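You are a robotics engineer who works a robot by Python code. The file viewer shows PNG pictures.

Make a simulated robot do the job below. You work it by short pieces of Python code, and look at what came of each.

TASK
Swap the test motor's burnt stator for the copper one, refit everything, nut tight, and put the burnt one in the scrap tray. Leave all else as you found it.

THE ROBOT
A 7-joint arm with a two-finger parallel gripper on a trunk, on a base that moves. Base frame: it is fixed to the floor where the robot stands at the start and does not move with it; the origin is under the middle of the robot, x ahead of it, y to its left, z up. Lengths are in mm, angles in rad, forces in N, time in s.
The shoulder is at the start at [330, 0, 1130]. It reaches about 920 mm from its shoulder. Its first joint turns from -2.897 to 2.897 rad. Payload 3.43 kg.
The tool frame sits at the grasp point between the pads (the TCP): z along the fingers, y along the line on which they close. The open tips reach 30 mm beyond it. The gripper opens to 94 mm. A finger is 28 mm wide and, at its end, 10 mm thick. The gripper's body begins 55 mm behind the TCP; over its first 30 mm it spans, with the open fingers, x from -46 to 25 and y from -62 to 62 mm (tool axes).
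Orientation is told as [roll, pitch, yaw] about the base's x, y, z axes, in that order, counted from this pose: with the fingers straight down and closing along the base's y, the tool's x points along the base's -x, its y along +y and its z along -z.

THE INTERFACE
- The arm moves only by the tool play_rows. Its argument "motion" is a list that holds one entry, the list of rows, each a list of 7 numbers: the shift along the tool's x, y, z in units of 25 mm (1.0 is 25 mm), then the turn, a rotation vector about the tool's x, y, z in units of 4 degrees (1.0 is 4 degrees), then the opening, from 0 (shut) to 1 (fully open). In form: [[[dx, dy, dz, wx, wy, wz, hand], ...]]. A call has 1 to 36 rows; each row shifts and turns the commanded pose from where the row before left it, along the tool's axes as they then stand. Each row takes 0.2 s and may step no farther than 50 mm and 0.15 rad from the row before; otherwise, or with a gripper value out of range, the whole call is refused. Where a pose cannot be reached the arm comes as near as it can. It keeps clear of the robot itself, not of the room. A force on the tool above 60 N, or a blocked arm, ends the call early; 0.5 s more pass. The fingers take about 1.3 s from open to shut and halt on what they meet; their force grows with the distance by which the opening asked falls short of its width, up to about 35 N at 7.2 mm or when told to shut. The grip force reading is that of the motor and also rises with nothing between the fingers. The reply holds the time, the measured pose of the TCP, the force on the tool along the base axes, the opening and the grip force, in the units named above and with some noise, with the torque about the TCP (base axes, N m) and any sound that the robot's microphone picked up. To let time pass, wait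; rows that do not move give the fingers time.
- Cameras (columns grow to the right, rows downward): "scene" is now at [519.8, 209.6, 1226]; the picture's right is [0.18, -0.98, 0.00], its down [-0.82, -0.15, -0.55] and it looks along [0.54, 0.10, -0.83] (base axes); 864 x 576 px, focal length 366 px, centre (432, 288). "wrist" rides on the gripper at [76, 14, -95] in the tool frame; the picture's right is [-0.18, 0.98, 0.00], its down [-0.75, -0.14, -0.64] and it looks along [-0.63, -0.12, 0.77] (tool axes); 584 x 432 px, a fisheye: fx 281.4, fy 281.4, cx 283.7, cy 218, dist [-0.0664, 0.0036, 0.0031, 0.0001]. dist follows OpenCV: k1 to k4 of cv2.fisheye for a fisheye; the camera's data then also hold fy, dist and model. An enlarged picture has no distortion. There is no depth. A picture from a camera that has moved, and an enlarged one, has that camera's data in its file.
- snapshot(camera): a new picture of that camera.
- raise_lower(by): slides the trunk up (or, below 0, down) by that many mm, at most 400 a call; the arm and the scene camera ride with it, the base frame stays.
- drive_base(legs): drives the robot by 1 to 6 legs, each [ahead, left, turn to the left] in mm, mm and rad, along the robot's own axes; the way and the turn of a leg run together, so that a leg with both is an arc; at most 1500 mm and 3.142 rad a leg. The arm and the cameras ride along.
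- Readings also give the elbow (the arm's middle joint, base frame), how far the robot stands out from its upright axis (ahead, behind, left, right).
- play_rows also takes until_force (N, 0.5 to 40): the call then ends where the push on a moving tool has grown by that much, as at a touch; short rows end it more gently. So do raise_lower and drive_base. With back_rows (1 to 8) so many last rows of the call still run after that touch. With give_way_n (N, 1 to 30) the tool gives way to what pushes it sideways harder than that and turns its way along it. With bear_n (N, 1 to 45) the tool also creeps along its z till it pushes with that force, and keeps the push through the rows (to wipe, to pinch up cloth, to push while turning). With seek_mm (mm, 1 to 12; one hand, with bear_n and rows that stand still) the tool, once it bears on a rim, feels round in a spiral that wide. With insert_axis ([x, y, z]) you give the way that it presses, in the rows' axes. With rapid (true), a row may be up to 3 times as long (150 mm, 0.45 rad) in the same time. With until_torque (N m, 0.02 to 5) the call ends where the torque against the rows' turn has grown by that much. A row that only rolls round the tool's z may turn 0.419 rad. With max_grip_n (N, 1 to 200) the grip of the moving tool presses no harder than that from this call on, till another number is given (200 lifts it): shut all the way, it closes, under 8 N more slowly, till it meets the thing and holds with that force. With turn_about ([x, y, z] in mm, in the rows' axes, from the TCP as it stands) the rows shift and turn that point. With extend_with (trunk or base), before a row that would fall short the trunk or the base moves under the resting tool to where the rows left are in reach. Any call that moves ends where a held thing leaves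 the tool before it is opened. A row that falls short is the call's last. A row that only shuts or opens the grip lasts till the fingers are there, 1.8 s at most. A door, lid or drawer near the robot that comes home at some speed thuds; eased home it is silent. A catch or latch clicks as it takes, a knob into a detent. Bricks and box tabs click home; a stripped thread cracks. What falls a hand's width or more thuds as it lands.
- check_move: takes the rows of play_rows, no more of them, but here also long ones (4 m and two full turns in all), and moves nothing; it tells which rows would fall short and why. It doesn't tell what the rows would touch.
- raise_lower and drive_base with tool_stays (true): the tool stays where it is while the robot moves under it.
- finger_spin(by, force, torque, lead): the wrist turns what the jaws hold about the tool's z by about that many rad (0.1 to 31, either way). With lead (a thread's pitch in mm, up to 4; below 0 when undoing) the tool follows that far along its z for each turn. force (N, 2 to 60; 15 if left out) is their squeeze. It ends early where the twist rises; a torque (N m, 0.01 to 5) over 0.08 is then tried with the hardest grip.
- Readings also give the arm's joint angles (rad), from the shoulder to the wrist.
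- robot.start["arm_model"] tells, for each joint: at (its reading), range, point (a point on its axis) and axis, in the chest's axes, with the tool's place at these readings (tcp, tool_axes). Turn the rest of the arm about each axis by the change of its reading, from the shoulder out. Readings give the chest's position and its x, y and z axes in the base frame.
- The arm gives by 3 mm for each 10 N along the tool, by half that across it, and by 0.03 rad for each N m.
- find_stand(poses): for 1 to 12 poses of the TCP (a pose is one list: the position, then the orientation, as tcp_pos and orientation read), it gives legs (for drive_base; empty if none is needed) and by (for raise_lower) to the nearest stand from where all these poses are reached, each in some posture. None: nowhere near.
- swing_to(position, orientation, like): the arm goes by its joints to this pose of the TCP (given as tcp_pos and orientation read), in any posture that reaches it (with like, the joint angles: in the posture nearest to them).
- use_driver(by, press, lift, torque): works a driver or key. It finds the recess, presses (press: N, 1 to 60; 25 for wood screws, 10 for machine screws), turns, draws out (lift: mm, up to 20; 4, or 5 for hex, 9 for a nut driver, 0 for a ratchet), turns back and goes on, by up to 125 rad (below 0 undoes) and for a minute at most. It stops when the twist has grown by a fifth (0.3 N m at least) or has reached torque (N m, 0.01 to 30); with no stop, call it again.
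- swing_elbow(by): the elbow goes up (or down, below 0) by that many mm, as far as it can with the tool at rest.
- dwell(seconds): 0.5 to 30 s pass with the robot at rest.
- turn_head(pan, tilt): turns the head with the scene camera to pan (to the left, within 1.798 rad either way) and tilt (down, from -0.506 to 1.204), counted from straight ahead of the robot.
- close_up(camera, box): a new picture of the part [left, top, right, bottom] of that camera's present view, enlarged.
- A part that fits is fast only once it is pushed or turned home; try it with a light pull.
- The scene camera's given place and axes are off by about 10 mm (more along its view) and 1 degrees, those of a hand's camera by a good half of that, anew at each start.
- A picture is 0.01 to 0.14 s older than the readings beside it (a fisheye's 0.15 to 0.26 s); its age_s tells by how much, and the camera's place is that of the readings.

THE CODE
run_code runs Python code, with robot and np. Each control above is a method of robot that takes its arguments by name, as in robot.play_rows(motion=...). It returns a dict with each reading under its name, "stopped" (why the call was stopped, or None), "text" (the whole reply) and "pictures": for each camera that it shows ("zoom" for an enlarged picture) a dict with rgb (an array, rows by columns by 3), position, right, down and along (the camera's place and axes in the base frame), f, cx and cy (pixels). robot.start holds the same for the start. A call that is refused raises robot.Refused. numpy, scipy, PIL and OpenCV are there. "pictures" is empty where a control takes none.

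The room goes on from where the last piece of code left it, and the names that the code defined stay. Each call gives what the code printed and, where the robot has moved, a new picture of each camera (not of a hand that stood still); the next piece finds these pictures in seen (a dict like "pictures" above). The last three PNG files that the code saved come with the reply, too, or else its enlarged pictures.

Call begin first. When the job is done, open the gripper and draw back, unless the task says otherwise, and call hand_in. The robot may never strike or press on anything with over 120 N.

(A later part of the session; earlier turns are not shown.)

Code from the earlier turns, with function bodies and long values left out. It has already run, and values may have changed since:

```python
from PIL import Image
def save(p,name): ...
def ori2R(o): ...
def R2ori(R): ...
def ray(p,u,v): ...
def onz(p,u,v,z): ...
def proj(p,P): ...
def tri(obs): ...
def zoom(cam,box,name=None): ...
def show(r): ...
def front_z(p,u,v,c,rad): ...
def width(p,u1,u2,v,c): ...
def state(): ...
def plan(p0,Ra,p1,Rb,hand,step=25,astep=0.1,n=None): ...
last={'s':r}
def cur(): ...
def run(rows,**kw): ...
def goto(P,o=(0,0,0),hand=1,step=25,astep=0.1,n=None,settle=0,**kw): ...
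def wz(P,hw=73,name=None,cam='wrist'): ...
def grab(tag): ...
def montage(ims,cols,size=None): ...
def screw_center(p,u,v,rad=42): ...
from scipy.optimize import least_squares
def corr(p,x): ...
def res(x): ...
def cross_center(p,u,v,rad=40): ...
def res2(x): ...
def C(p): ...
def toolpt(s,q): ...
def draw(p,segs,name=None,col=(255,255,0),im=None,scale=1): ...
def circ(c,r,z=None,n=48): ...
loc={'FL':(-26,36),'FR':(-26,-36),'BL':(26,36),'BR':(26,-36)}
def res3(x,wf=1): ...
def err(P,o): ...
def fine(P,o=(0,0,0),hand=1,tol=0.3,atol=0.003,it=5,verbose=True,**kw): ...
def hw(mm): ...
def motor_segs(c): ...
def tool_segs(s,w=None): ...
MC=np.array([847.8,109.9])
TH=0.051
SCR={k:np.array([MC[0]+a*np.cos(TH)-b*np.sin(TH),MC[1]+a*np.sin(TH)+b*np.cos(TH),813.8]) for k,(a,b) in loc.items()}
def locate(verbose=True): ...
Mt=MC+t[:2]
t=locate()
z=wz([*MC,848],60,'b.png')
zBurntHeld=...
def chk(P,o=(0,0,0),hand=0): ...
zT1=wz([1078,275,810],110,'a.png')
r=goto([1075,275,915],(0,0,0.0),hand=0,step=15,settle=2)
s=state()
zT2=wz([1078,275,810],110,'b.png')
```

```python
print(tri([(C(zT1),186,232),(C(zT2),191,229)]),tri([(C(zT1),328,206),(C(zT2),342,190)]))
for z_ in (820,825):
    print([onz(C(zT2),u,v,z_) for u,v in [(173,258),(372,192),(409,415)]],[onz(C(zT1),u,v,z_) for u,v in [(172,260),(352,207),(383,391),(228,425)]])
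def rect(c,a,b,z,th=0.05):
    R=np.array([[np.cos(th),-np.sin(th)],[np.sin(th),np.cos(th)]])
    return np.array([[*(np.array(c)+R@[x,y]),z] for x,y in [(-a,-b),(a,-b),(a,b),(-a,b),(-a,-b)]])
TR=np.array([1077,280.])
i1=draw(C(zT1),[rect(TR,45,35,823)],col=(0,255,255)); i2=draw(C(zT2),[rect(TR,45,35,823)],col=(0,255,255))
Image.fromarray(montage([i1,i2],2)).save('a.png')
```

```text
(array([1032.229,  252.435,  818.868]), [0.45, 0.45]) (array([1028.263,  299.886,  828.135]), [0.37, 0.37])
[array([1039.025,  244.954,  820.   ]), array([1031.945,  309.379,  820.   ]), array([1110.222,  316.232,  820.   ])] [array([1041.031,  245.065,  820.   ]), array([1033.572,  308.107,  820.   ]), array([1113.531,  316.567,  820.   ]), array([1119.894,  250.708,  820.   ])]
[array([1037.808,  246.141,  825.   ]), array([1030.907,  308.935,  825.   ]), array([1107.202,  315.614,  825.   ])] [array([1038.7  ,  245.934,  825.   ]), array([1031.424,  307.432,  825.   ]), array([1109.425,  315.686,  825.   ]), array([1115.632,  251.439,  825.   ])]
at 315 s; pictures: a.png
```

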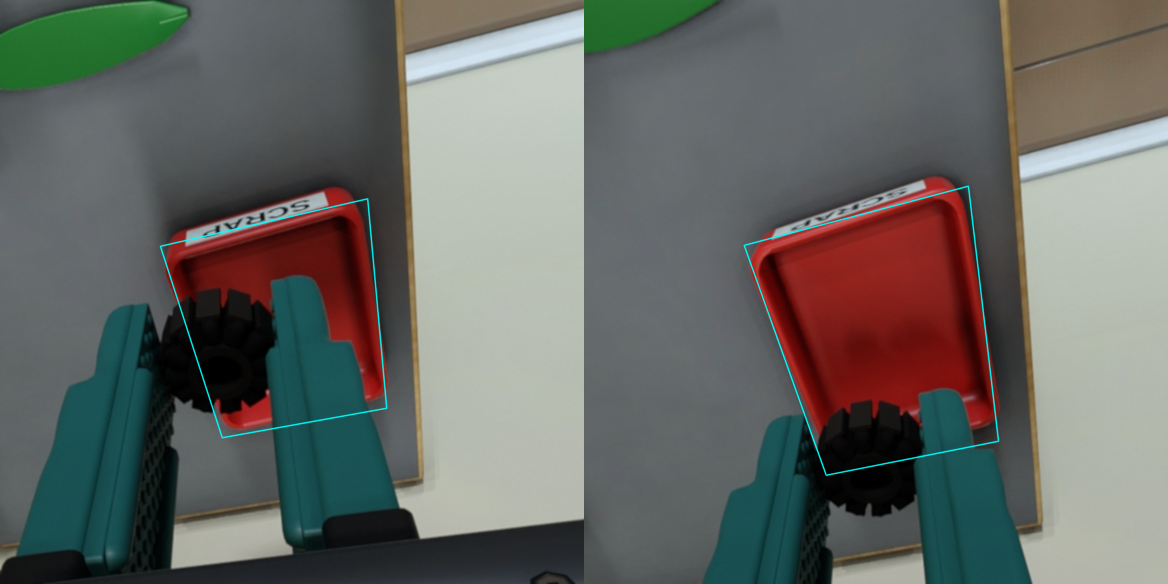

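```python
TR=np.array([1072.5,280.5]); YT=0.09-np.pi/2
r=goto([*TR,880],(0,0,YT),hand=0,step=10,astep=0.12,settle=2); s=state(); last['s']=s; show(s)
z=wz([*TR,815],100); draw(C(z),[rect(TR,42,34,826,0.09)],'a.png',col=(0,255,255))
r=goto([*TR,848],(0,0,YT),hand=0,step=4,until_force=3); show(r)
if not r['stopped']:
    r=run([[0,0,1/25,0,0,0,0]]*17,until_force=2.0); show(r)
s=state(); last['s']=s; show(s)
z=wz([*TR,815],100,'b.png')
```

```text
{'clock': 318.3, 'tcp_pos': [1071.7, 279.7, 880.8], 'orientation': [-0.01, 0.003, -1.479], 'contact_force': [-0.5, 0.8, 0.5], 'torque': [0.0, -0.02, -0.02], 'grip_width': 27.8, 'grip_force': 19.8, 'stopped': None}
{'clock': 320.7, 'tcp_pos': [1073.1, 281.1, 848.8], 'orientation': [-0.003, -0.003, -1.481], 'contact_force': [0.3, 0.2, 0.1], 'torque': [0.03, 0.01, 0.01], 'grip_width': 27.8, 'grip_force': 20.3, 'stopped': None}
{'clock': 323.8, 'tcp_pos': [1072.9, 279.4, 838.7], 'orientation': [-0.003, -0.001, -1.481], 'contact_force': [0.0, 0.3, 1.4], 'torque': [0.0, 0.04, -0.01], 'grip_width': 27.8, 'grip_force': 19.7, 'stopped': "stopped in row 13: the force on the tool changed by as much as was asked; the commanded pose now lies on the row's line, as far along as the tool got"}
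{'clock': 324.3, 'tcp_pos': [1072.9, 279.4, 838.7], 'orientation': [-0.003, -0.001, -1.481], 'contact_force': [1.0, -0.5, 1.1], 'torque': [-0.01, 0.01, -0.05], 'grip_width': 27.8, 'grip_force': 19.6, 'stopped': None}
at 324 s; pictures: scene, wrist, a.png, b.png
```

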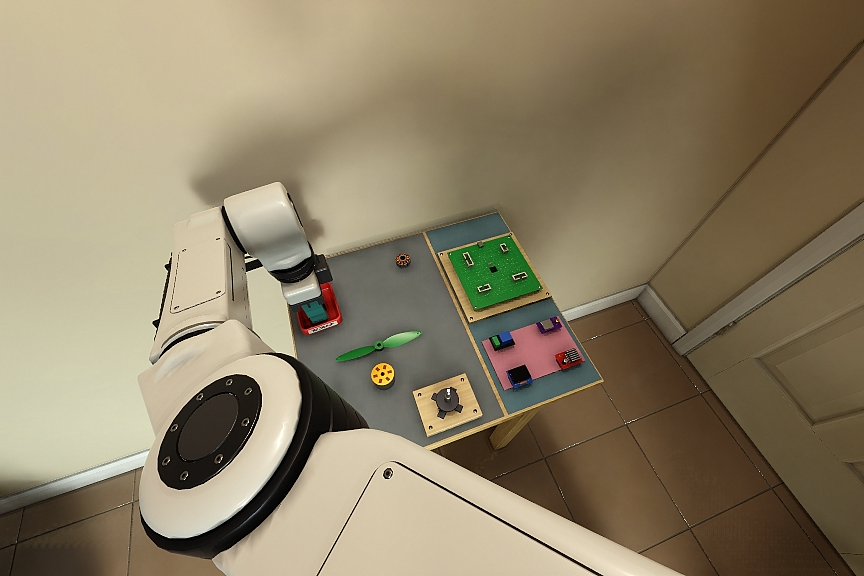

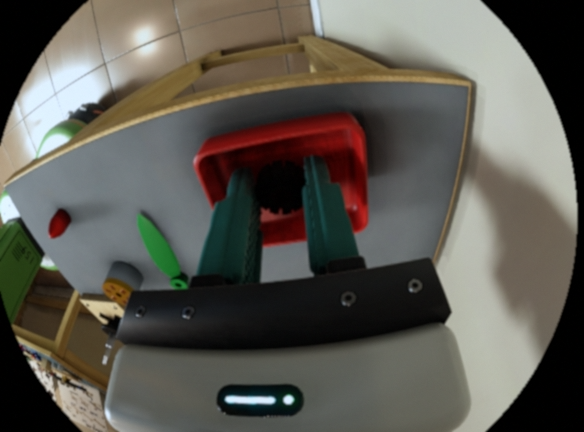

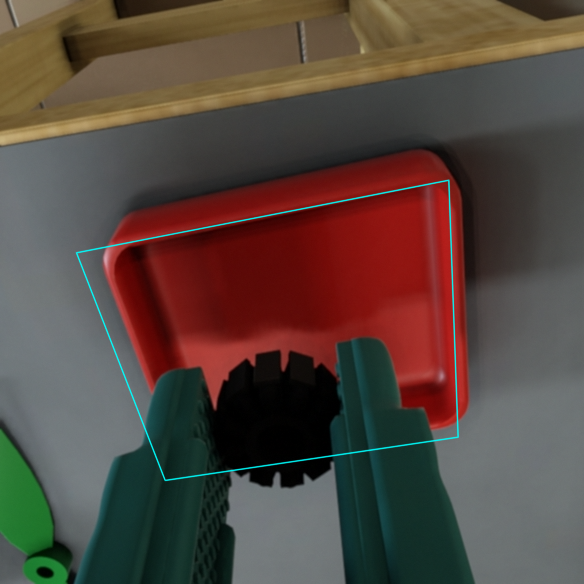

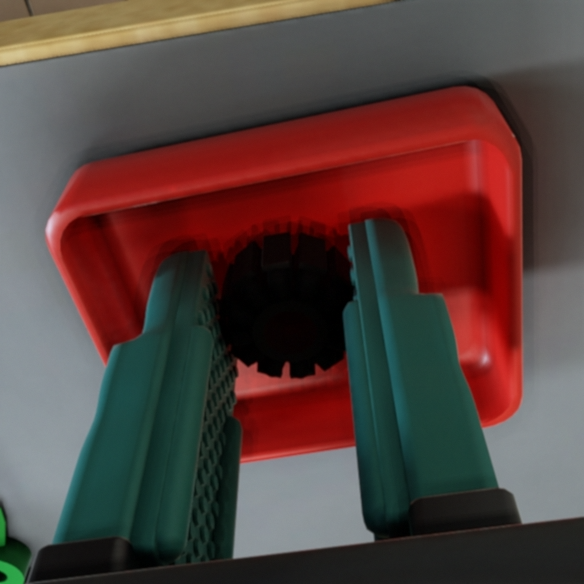

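```python
r=run([[0,0,0,0,0,0,hw(35)]]*2); show(r)
r=goto([1073,280,900],(0,0,YT),hand=hw(35),step=5,settle=1,until_force=4); s=state(); last['s']=s; show(s)
z=wz([*TR,815],90,'a.png')
ST=np.array([1135,104.])
r=goto([1100,110,905],(0,0,0),hand=hw(48),step=15,astep=0.12,settle=2); s=state(); last['s']=s; show(s)
zS1=wz([*ST,812],40,'b.png')
r=goto([1135,104,890],(0,0,0),hand=hw(48),step=10,settle=2); s=state(); last['s']=s; show(s)
zS2=wz([*ST,812],45,'c.png')
```

```text
{'clock': 325.3, 'tcp_pos': [1072.8, 279.6, 838.2], 'orientation': [0.006, -0.005, -1.482], 'contact_force': [-0.2, -0.9, -1.2], 'torque': [-0.02, -0.01, -0.01], 'grip_width': 34.3, 'grip_force': 0.1, 'stopped': None}
{'clock': 328.8, 'tcp_pos': [1072.4, 280.7, 900.9], 'orientation': [-0.001, -0.004, -1.484], 'contact_force': [0.2, 0.4, 0.3], 'torque': [0.03, -0.01, -0.02], 'grip_width': 34.3, 'grip_force': 0.2, 'stopped': None}
{'clock': 332.4, 'tcp_pos': [1101.9, 110.8, 903.1], 'orientation': [0.01, 0.001, -0.002], 'contact_force': [1.0, 0.3, 0.1], 'torque': [-0.01, -0.02, -0.02], 'grip_width': 47.8, 'grip_force': 0.1, 'stopped': None}
{'clock': 334.3, 'tcp_pos': [1134.7, 102.6, 890.7], 'orientation': [-0.003, 0.0, 0.006], 'contact_force': [-0.1, -0.3, 0.2], 'torque': [-0.01, 0.01, 0.0], 'grip_width': 47.8, 'grip_force': 0.0, 'stopped': None}
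at 334 s; pictures: scene, wrist, a.png, b.png, c.png
```

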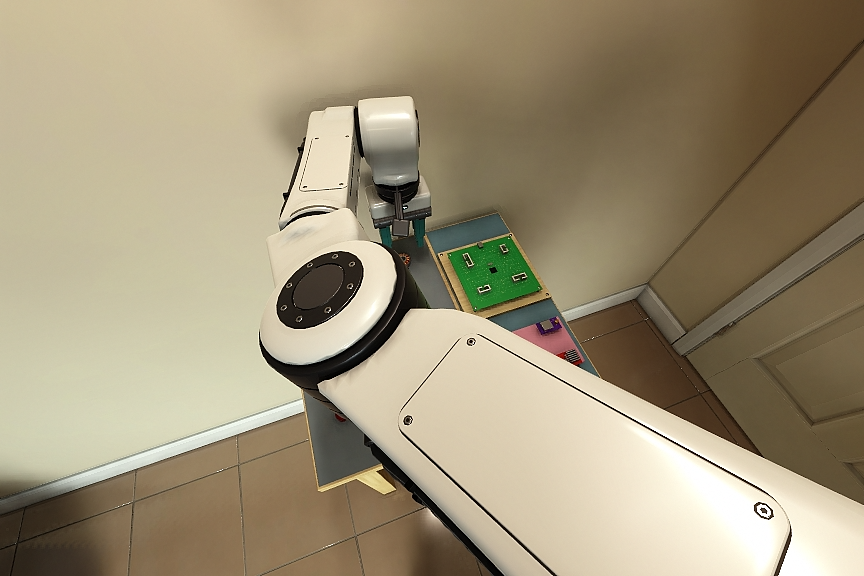

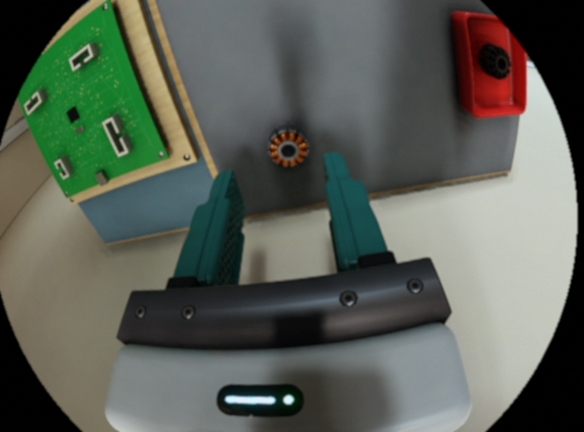

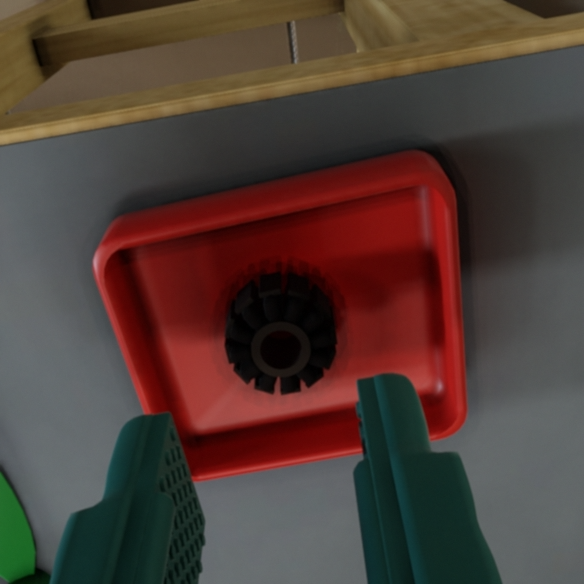

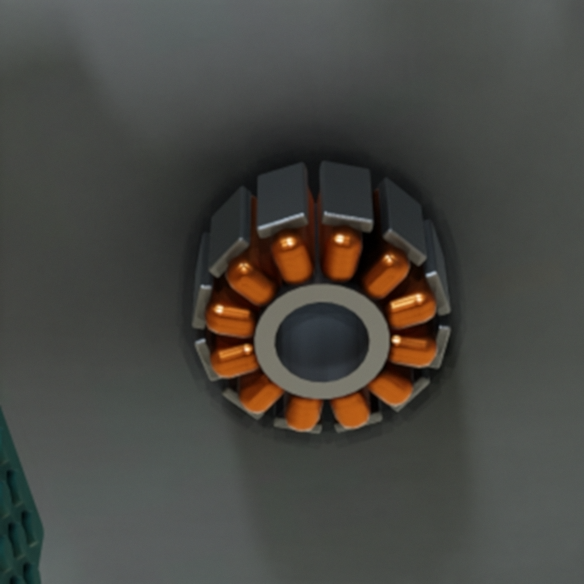

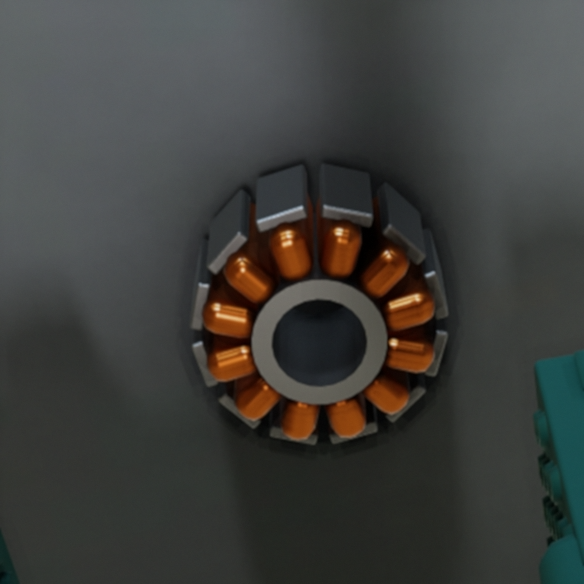

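```python
a=onz(C(zS1),322,341,818); b=onz(C(zS2),319.5,342,818); print(a,b,tri([(C(zS1),322,341),(C(zS2),319.5,342)]))
for u,v in [(281,216),(347,214),(227,253),(403,244)]:
    q=onz(C(zS2),u,v,815)-b; print(np.hypot(q[0],q[1]),np.degrees(np.arctan2(q[1],q[0]))%30)
ST=b[:2]
r=goto([*ST,860],(0,0,0.05),hand=hw(46),step=6,settle=2); s=state(); last['s']=s; show(s)
zS3=wz([*ST,812],50)
draw(C(zS3),[circ(ST,7.5,818),circ(ST,5.3,818),circ(ST,14.4,815)],'a.png',col=(0,255,255),scale=1.5);
```

```text
[1135.679  107.995  818.   ] [1134.326  108.496  818.   ] (array([1129.28 ,  109.169,  828.191]), [0.09, 0.09])
13.711300538252667 7.34553855328781
13.567308447613518 7.528178699158644
13.441429511378516 7.87062730301335
13.352076394991501 7.656237819660035
{'clock': 336.6, 'tcp_pos': [1134.2, 109.7, 857.5], 'orientation': [0.001, -0.001, 0.047], 'contact_force': [0.1, -0.4, 0.1], 'torque': [0.0, 0.0, 0.03], 'grip_width': 45.6, 'grip_force': 0.1, 'stopped': None}
at 337 s; pictures: scene, wrist, a.png
```

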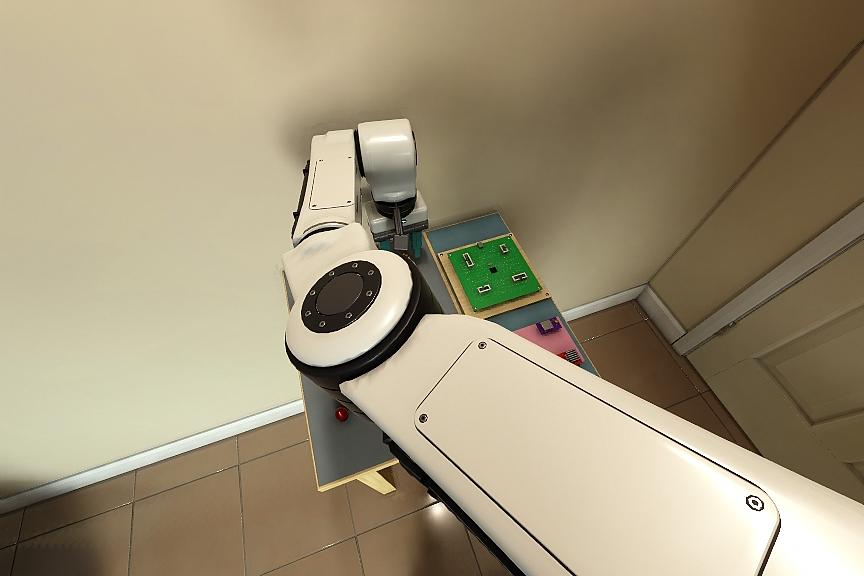

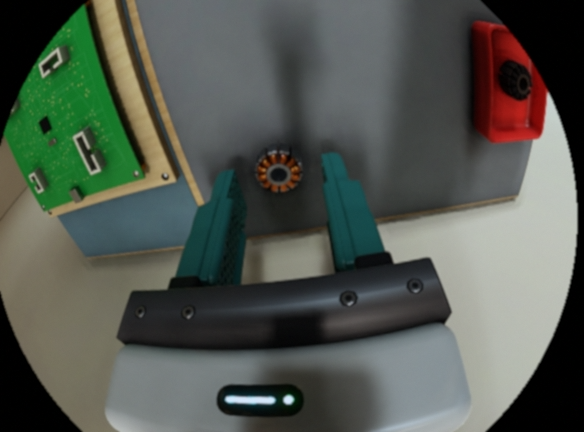

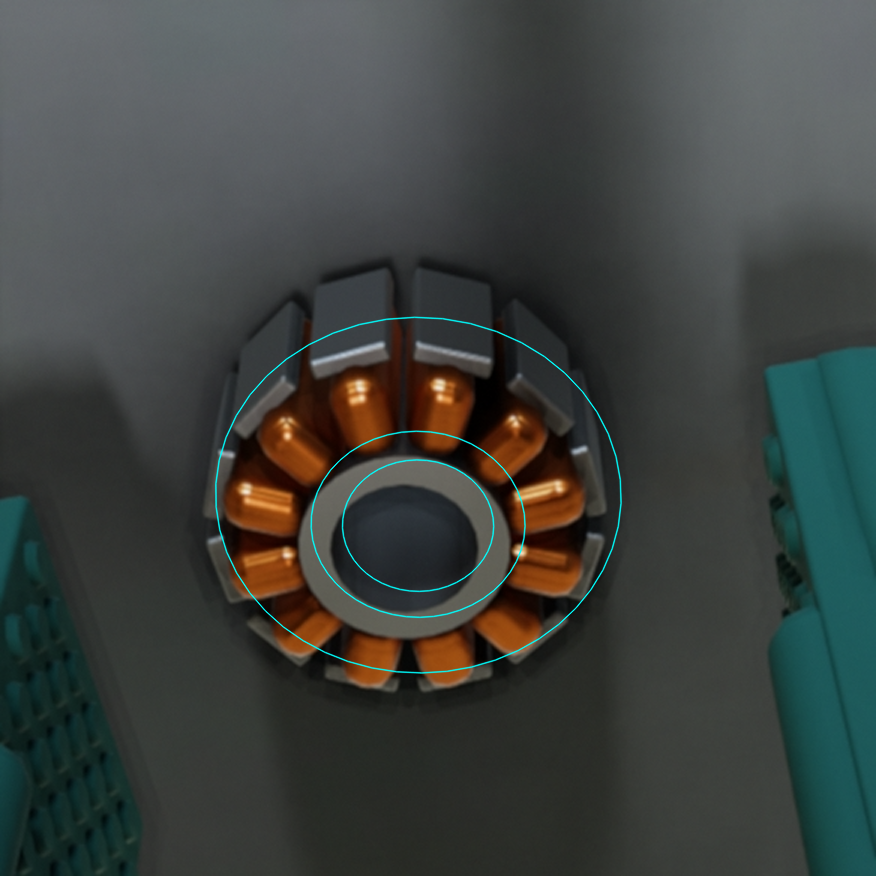

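```python
b=onz(C(zS3),404/1.5,547/1.5,818); print(b)
ST=(b[:2]*2+ST)/3
r=goto([*ST,835],(0,0,0.133),hand=hw(46),step=4,settle=2,until_force=3); s=state(); last['s']=s; show(s)
zS4=wz([*ST,812],55); T=np.array(s['tcp_pos'][:2])
draw(C(zS4),[circ(T,7.5,818),circ(T,5.3,818),circ(T,14.4,815)],'a.png',col=(0,255,255),scale=1.5);
```

```text
[1135.858  107.312  818.   ]
{'clock': 338.9, 'tcp_pos': [1136.4, 108.3, 837.7], 'orientation': [0.002, 0.005, 0.13], 'contact_force': [0.2, 0.0, 0.4], 'torque': [0.0, 0.04, 0.0], 'grip_width': 45.6, 'grip_force': 0.1, 'stopped': None}
at 339 s; pictures: scene, wrist, a.png
```

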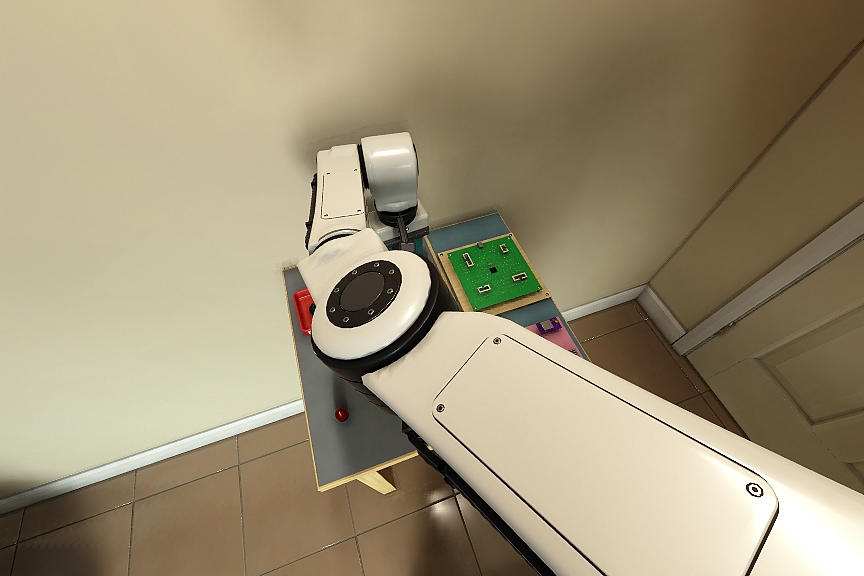

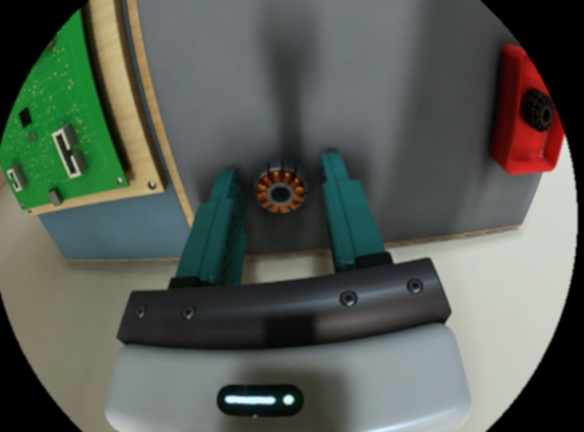

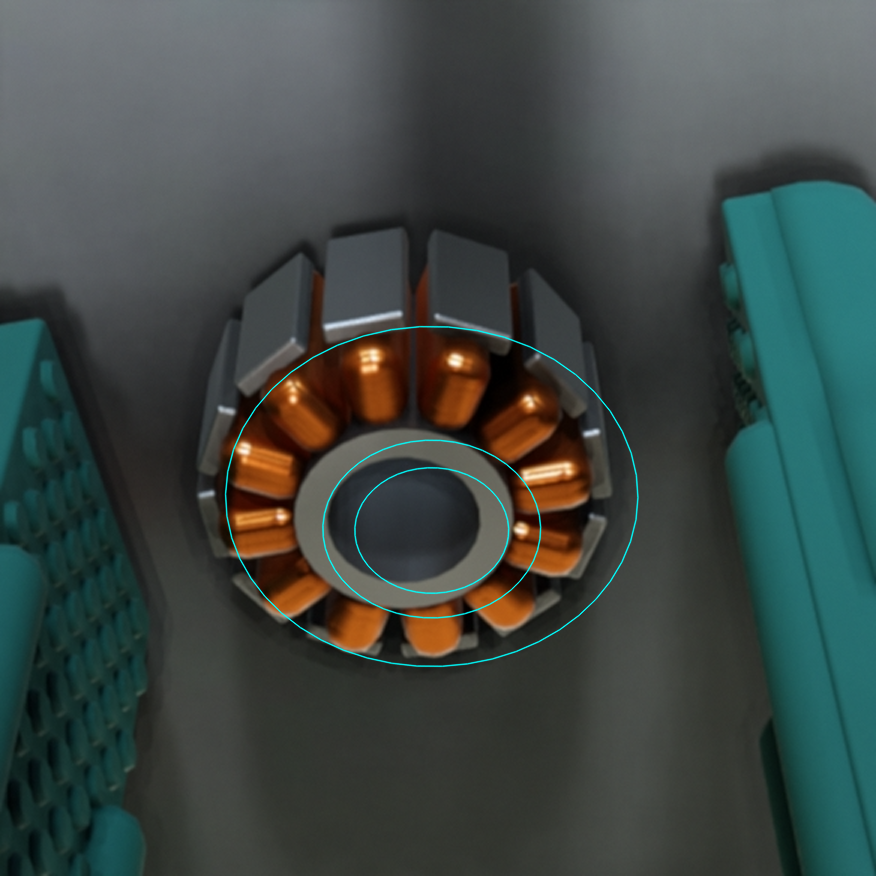

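```python
b=onz(C(zS4),404/1.5,518/1.5,818); print(b)
r=goto([b[0]+0.3,b[1],835],(0,0,0.133),hand=hw(46),step=1.5,settle=2,until_force=3); s=state(); last['s']=s; show(s)
zS5=wz([*ST,812],55); T=np.array(s['tcp_pos'][:2])
draw(C(zS5),[circ(T,7.5,818),circ(T,5.3,818),circ(T,14.4,815)],'a.png',col=(0,255,255),scale=1.5);
```

```text
[1135.194  106.506  818.   ]
{'clock': 340.6, 'tcp_pos': [1135.0, 105.8, 834.8], 'orientation': [-0.004, -0.004, 0.14], 'contact_force': [0.2, 0.7, -0.3], 'torque': [-0.01, -0.01, 0.0], 'grip_width': 45.6, 'grip_force': 0.1, 'stopped': None}
at 341 s; pictures: scene, wrist, a.png
```

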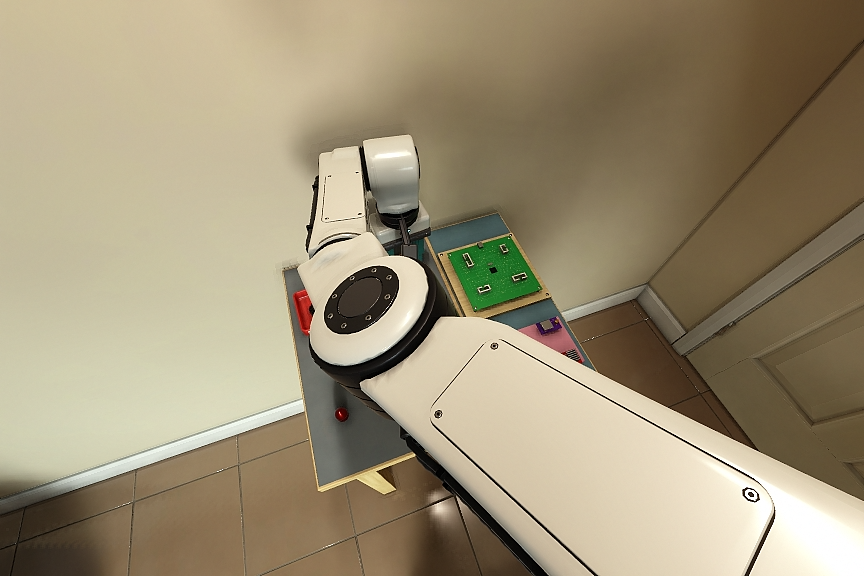

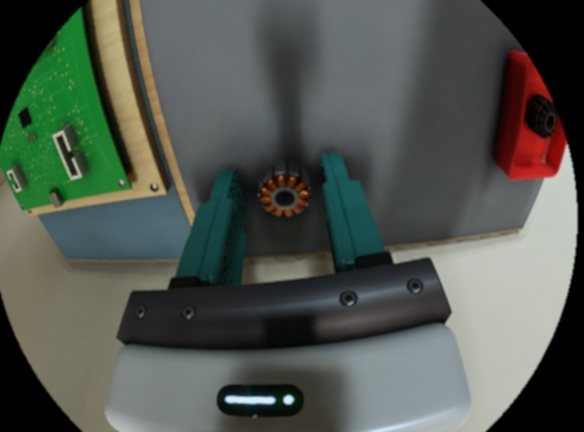

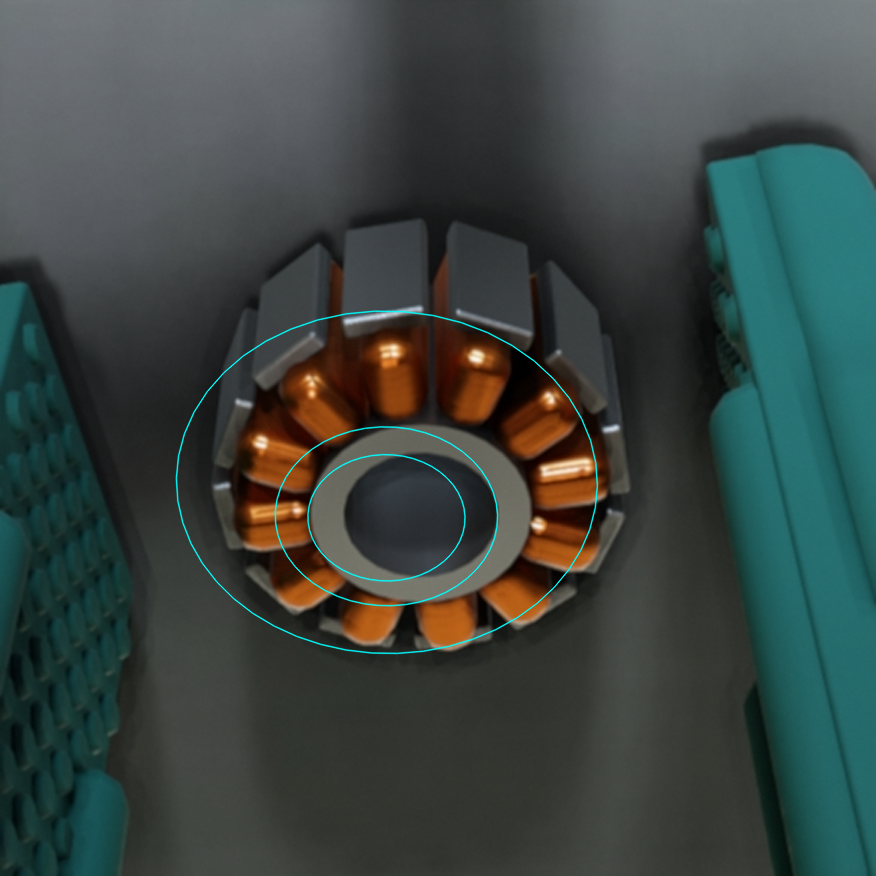

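```python
r=run([[0,1.0/25,0,0,0,0,hw(46)]]+[[0,0,0,0,0,0,hw(46)]]*2); show(r)
r=run([[0,0,0,0,0,0,0]],max_grip_n=22); s=state(); last['s']=s; show(s); new_grip=s
z=wz(toolpt(s,[0,0,25]),55,'a.png')
r=goto([s['tcp_pos'][0]-3,s['tcp_pos'][1],900],(0,0,0.133),hand=0,step=6); show(r)
r=goto([1000,112,935],(0,0,0.05),hand=0,step=15); show(r)
r=goto([*MC,930],(0,0,0.05),hand=0,step=15,settle=2); s=state(); last['s']=s; show(s)
zNewHeld=(wz(toolpt(s,[0,0,30]),65,'b.png'),s)
t=locate()
```

```text
{'clock': 341.3, 'tcp_pos': [1134.5, 107.1, 834.9], 'orientation': [-0.004, -0.004, 0.14], 'contact_force': [0.8, -0.2, 0.7], 'torque': [0.0, -0.02, 0.0], 'grip_width': 45.6, 'grip_force': 0.0, 'stopped': None}
{'clock': 343.3, 'tcp_pos': [1134.2, 106.7, 834.5], 'orientation': [-0.004, -0.003, 0.14], 'contact_force': [0.2, -1.0, 0.2], 'torque': [0.02, 0.01, 0.04], 'grip_width': 27.7, 'grip_force': 20.1, 'stopped': None}
{'clock': 346.0, 'tcp_pos': [1130.8, 106.8, 901.7], 'orientation': [0.0, 0.004, 0.131], 'contact_force': [0.6, 0.2, -0.3], 'torque': [-0.01, 0.0, 0.02], 'grip_width': 27.7, 'grip_force': 20.7, 'stopped': None}
{'clock': 348.3, 'tcp_pos': [1000.0, 112.1, 933.0], 'orientation': [0.001, -0.007, 0.05], 'contact_force': [-0.1, 0.3, -0.5], 'torque': [0.03, 0.08, 0.02], 'grip_width': 27.7, 'grip_force': 20.1, 'stopped': None}
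{'clock': 351.7, 'tcp_pos': [847.6, 108.3, 931.1], 'orientation': [-0.001, 0.008, 0.05], 'contact_force': [-0.4, -0.1, -0.9], 'torque': [-0.01, -0.02, 0.0], 'grip_width': 27.7, 'grip_force': 20.3, 'stopped': None}
screws ['FL', 'FR', 'BL', 'BR'] offset [-0.34  -0.662  0.112] res [0.039 0.023 0.024 0.038]
at 352 s; pictures: scene, wrist, a.png, b.png
```

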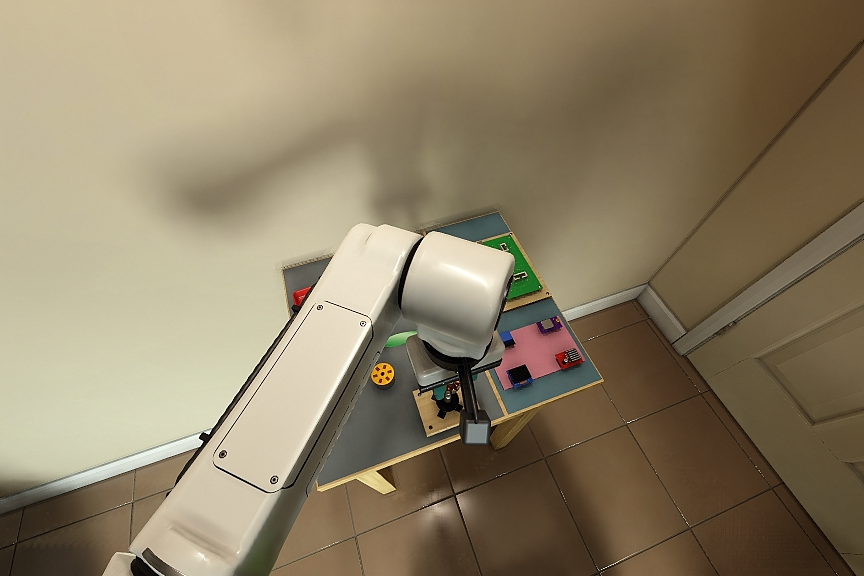

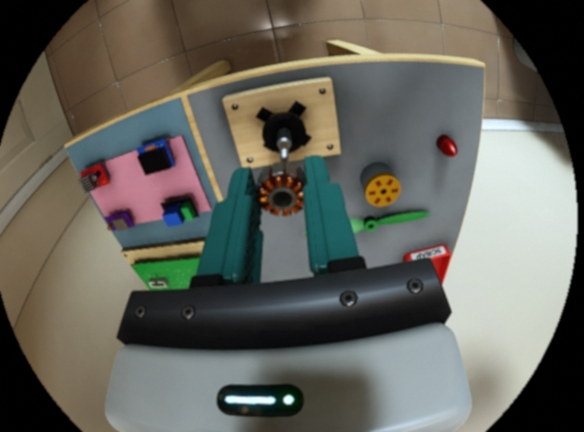

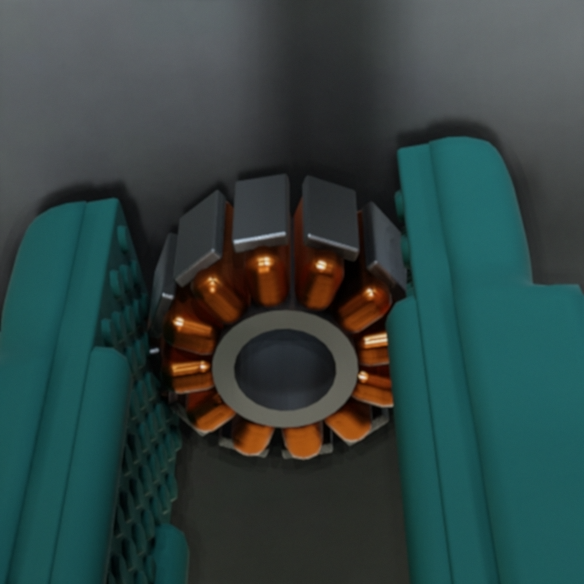

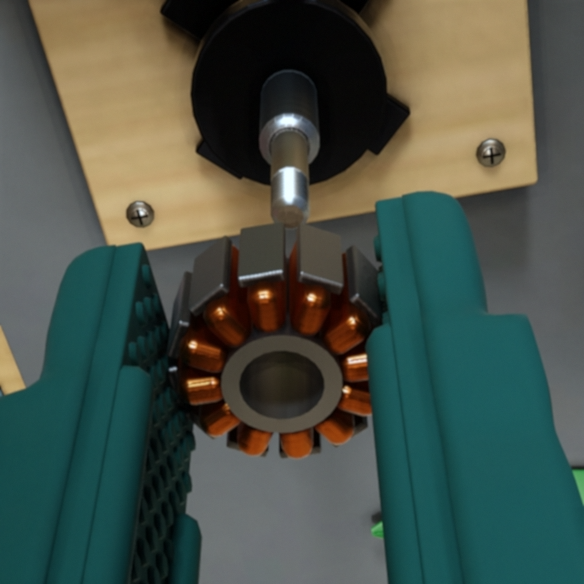

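```python
def in_tool(ps,u,v,zt):
    p,s=ps; o,d=ray(C(p),u,v); R=ori2R(s['orientation'])
    o=R.T@(o-np.array(s['tcp_pos'])); d=R.T@d
    return o+d*(zt-o[2])/d[2]
def tcirc(s,c,r,n=48):
    return np.array([toolpt(s,q) for q in circ(c,r,n=n)])
qn=in_tool(zNewHeld,282,383,16.5); print('new',qn,'burnt',in_tool(zBurntHeld,275,369,16.7))
p,s=zNewHeld
draw(C(p),[tcirc(s,qn,7.5),tcirc(s,qn,5.3),tcirc(s,qn+[0,0,3],14.3),tcirc(s,qn+[0,0,15],14.3)],'a.png',col=(0,255,255),scale=1.5)
def mis(q,t):
    """offset (base xy) from held part's axis at its lower end to the motor's axis"""
    s=last['s']; return MC+t[:2]-toolpt(s,q)[:2]
qb=qn+[0,0,18]
print(mis(qb,t))
d=mis(qb,t); s=last['s']
r=goto([s['tcp_pos'][0]+d[0],s['tcp_pos'][1]+d[1],914],(0,0,0.05),hand=0,step=4,settle=2,until_force=3); s=state(); last['s']=s; show(s)
t=locate(); print(mis(qb,t))
z=wz(toolpt(s,[0,0,30]),65,'b.png')
```

```text
new [-0.926 -0.061 16.5  ] burnt [ 1.089 -0.325 16.7  ]
[-0.794  1.001]
{'clock': 353.8, 'tcp_pos': [847.2, 110.6, 914.7], 'orientation': [-0.003, -0.001, 0.048], 'contact_force': [1.0, 0.0, -0.9], 'torque': [0.0, -0.01, 0.06], 'grip_width': 27.7, 'grip_force': 20.9, 'stopped': None}
screws ['FL', 'FR', 'BL'] offset [1.1   0.371 0.692] res [0.037 0.064 0.021]
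[ 0.733 -0.211]
at 354 s; pictures: scene, wrist, a.png, b.png
```

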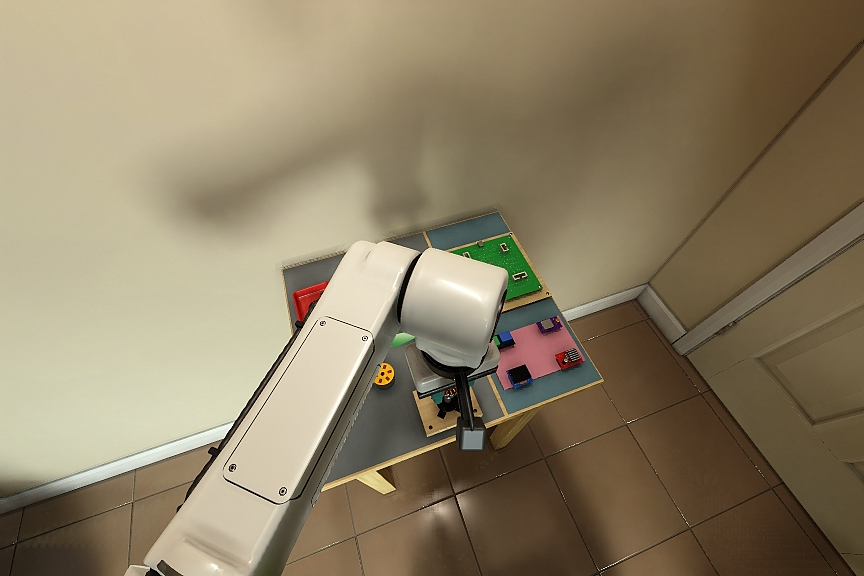

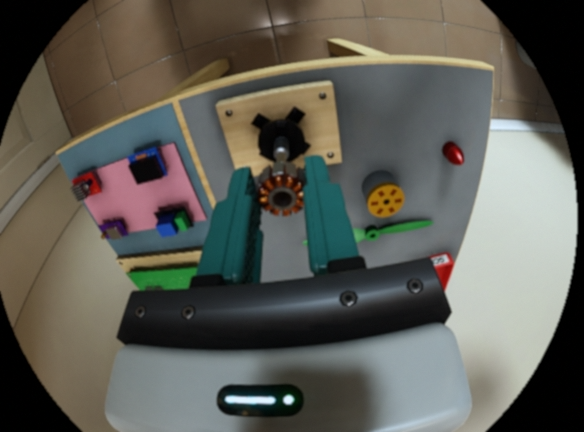

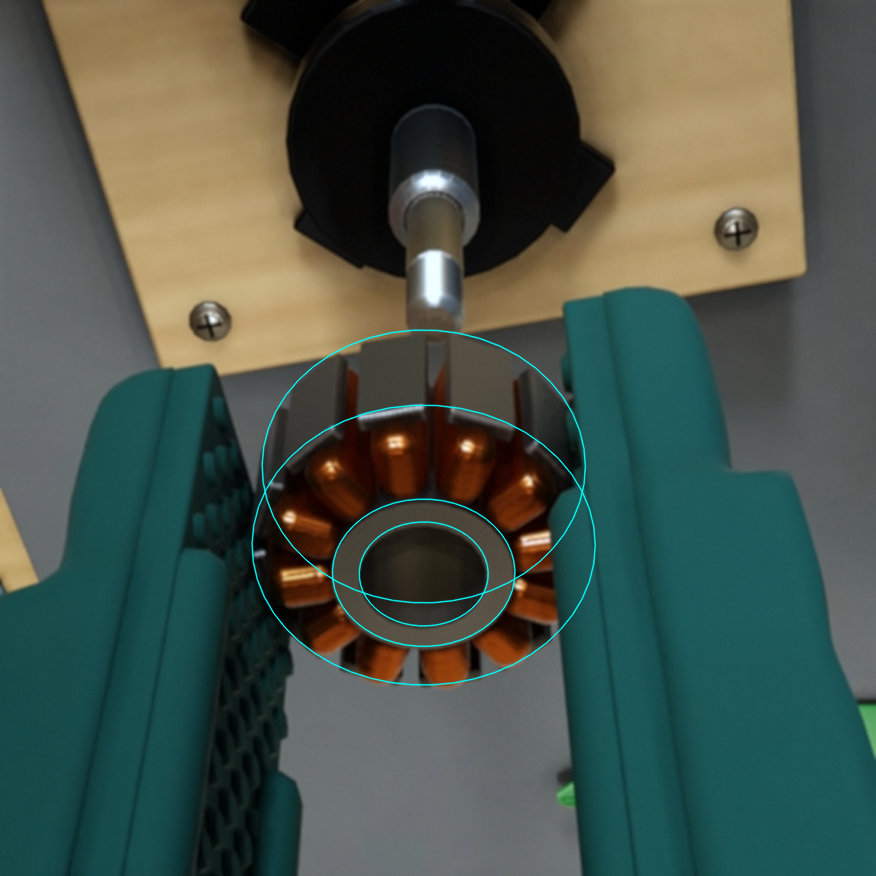

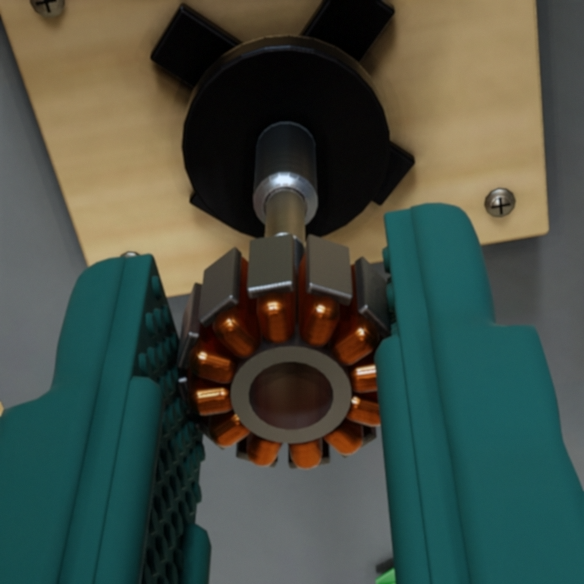

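```python
d=mis(qb,t); s=last['s']
r=goto([s['tcp_pos'][0]+d[0]*0.6,s['tcp_pos'][1]+d[1]*0.6,888],(0,0,0.05),hand=0,step=2,settle=2,until_force=3); s=state(); last['s']=s; show(s)
t=locate(); print(mis(qb,t))
z=wz(toolpt(s,[0,0,30]),60,'b.png')
```

```text
{'clock': 357.7, 'tcp_pos': [847.3, 111.2, 886.1], 'orientation': [0.008, -0.004, 0.049], 'contact_force': [-1.2, 0.3, -0.2], 'torque': [-0.03, 0.01, -0.01], 'grip_width': 27.7, 'grip_force': 19.9, 'stopped': None}
screws ['FL', 'FR', 'BL'] offset [-0.158  0.717 -1.164] res [0.079 0.006 0.081]
[-0.71 -0.85]
at 358 s; pictures: scene, wrist, b.png
```

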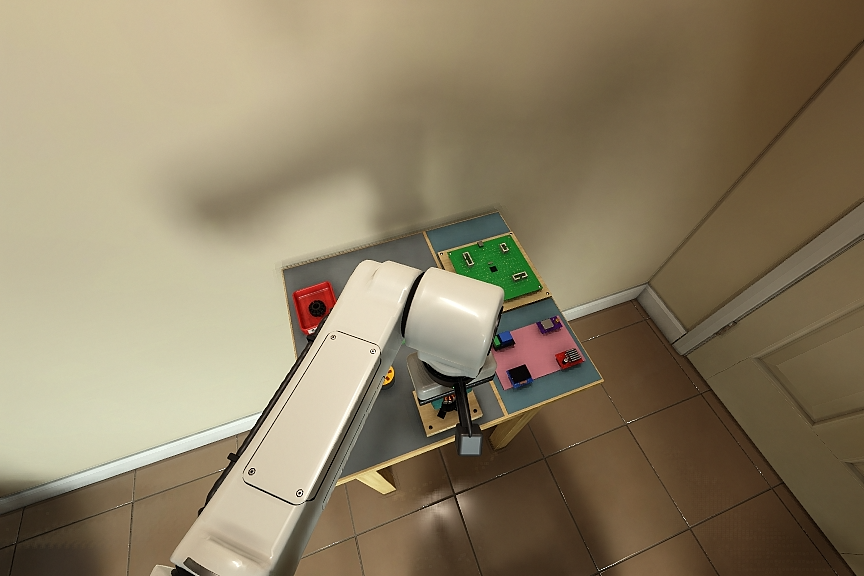

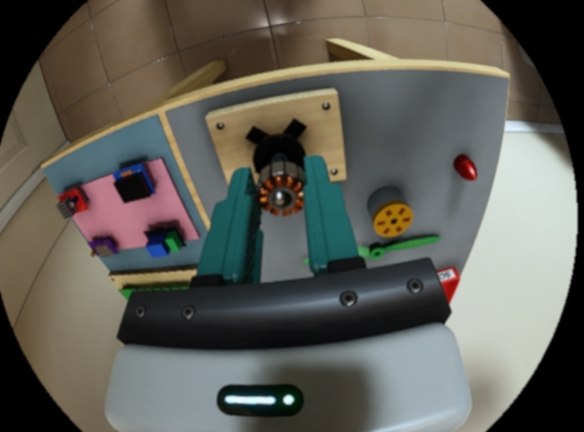

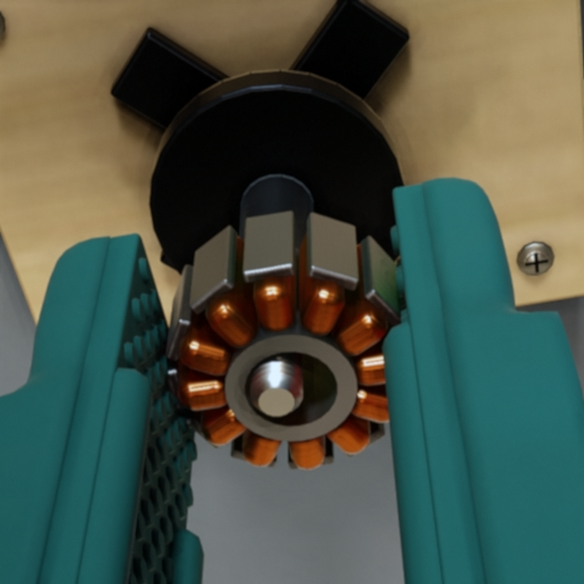

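```python
def rel(d,hand,n=1,settle=2,**kw):
    R=ori2R(last['s']['orientation']); q=R.T@np.array(d,float)/n/25
    r=run([[*map(float,q),0,0,0,hand]]*n+[[0,0,0,0,0,0,hand]]*settle,**kw)
    return r
r=rel([-0.8,-1.2,0],0); show(r)
z=wz(toolpt(r,[0,0,30]),60,'a.png')
r=rel([0,0,-10],0,n=10,until_force=5); show(r)
z=wz(toolpt(r,[0,0,30]),60,'b.png')
```

```text
{'clock': 358.4, 'tcp_pos': [847.5, 111.3, 888.5], 'orientation': [0.008, -0.004, 0.049], 'contact_force': [0.1, 0.3, -0.1], 'torque': [-0.01, -0.01, -0.02], 'grip_width': 27.7, 'grip_force': 20.7, 'stopped': None}
{'clock': 361.0, 'tcp_pos': [845.8, 109.0, 878.8], 'orientation': [0.008, -0.004, 0.049], 'contact_force': [-0.9, 0.0, 0.1], 'torque': [-0.05, 0.02, 0.02], 'grip_width': 27.7, 'grip_force': 20.4, 'stopped': None}
at 361 s; pictures: scene, wrist, a.png, b.png
```

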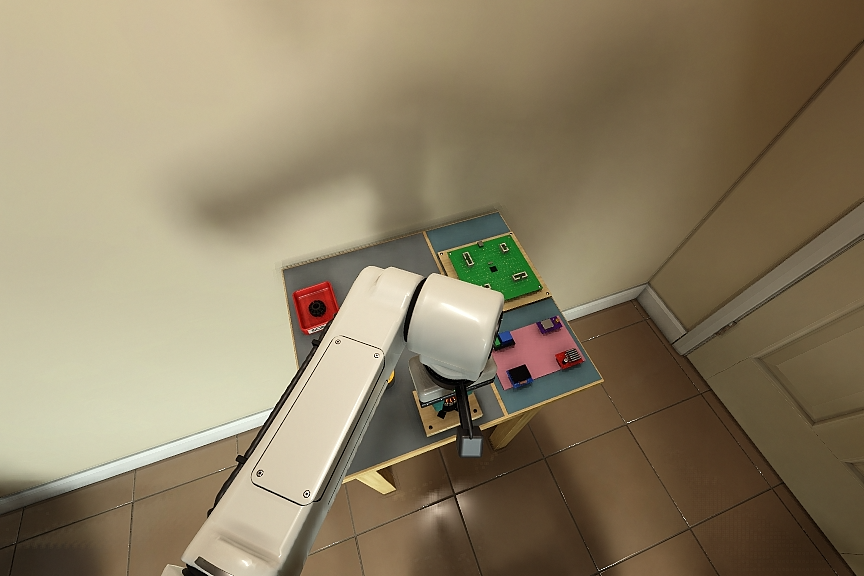

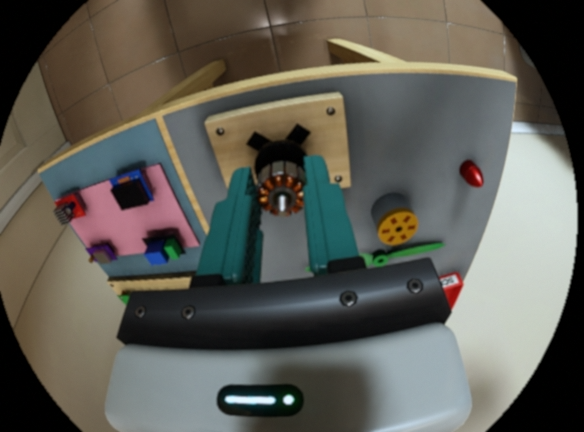

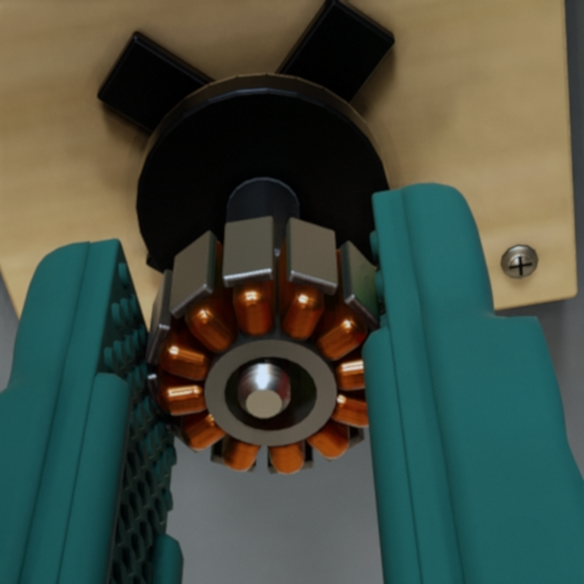

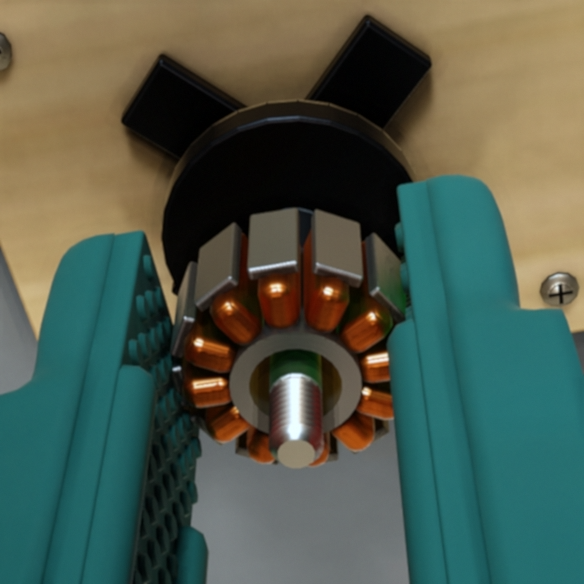

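```python
r=rel([0,0,-19],0,n=19,until_force=6); show(r)
s=state(); last['s']=s; show(s); print(s['text'].split('\n')[4])
z=wz(toolpt(s,[0,0,25]),60,'a.png')
```

```text
{'clock': 365.0, 'tcp_pos': [846.8, 109.3, 864.1], 'orientation': [0.008, -0.004, 0.049], 'contact_force': [-0.5, 0.3, -0.1], 'torque': [-0.02, 0.0, -0.04], 'grip_width': 27.7, 'grip_force': 20.9, 'stopped': "stopped in row 17: the force on the tool changed by as much as was asked; the commanded pose now lies on the row's line, as far along as the tool got"}
{'clock': 365.5, 'tcp_pos': [846.8, 109.3, 864.1], 'orientation': [0.008, -0.004, 0.049], 'contact_force': [0.1, -0.2, 1.1], 'torque': [-0.03, 0.01, -0.03], 'grip_width': 27.7, 'grip_force': 20.6, 'stopped': None}
mean force: [-0.69, 0.25, 1.14]
at 365 s; pictures: scene, wrist, a.png
```

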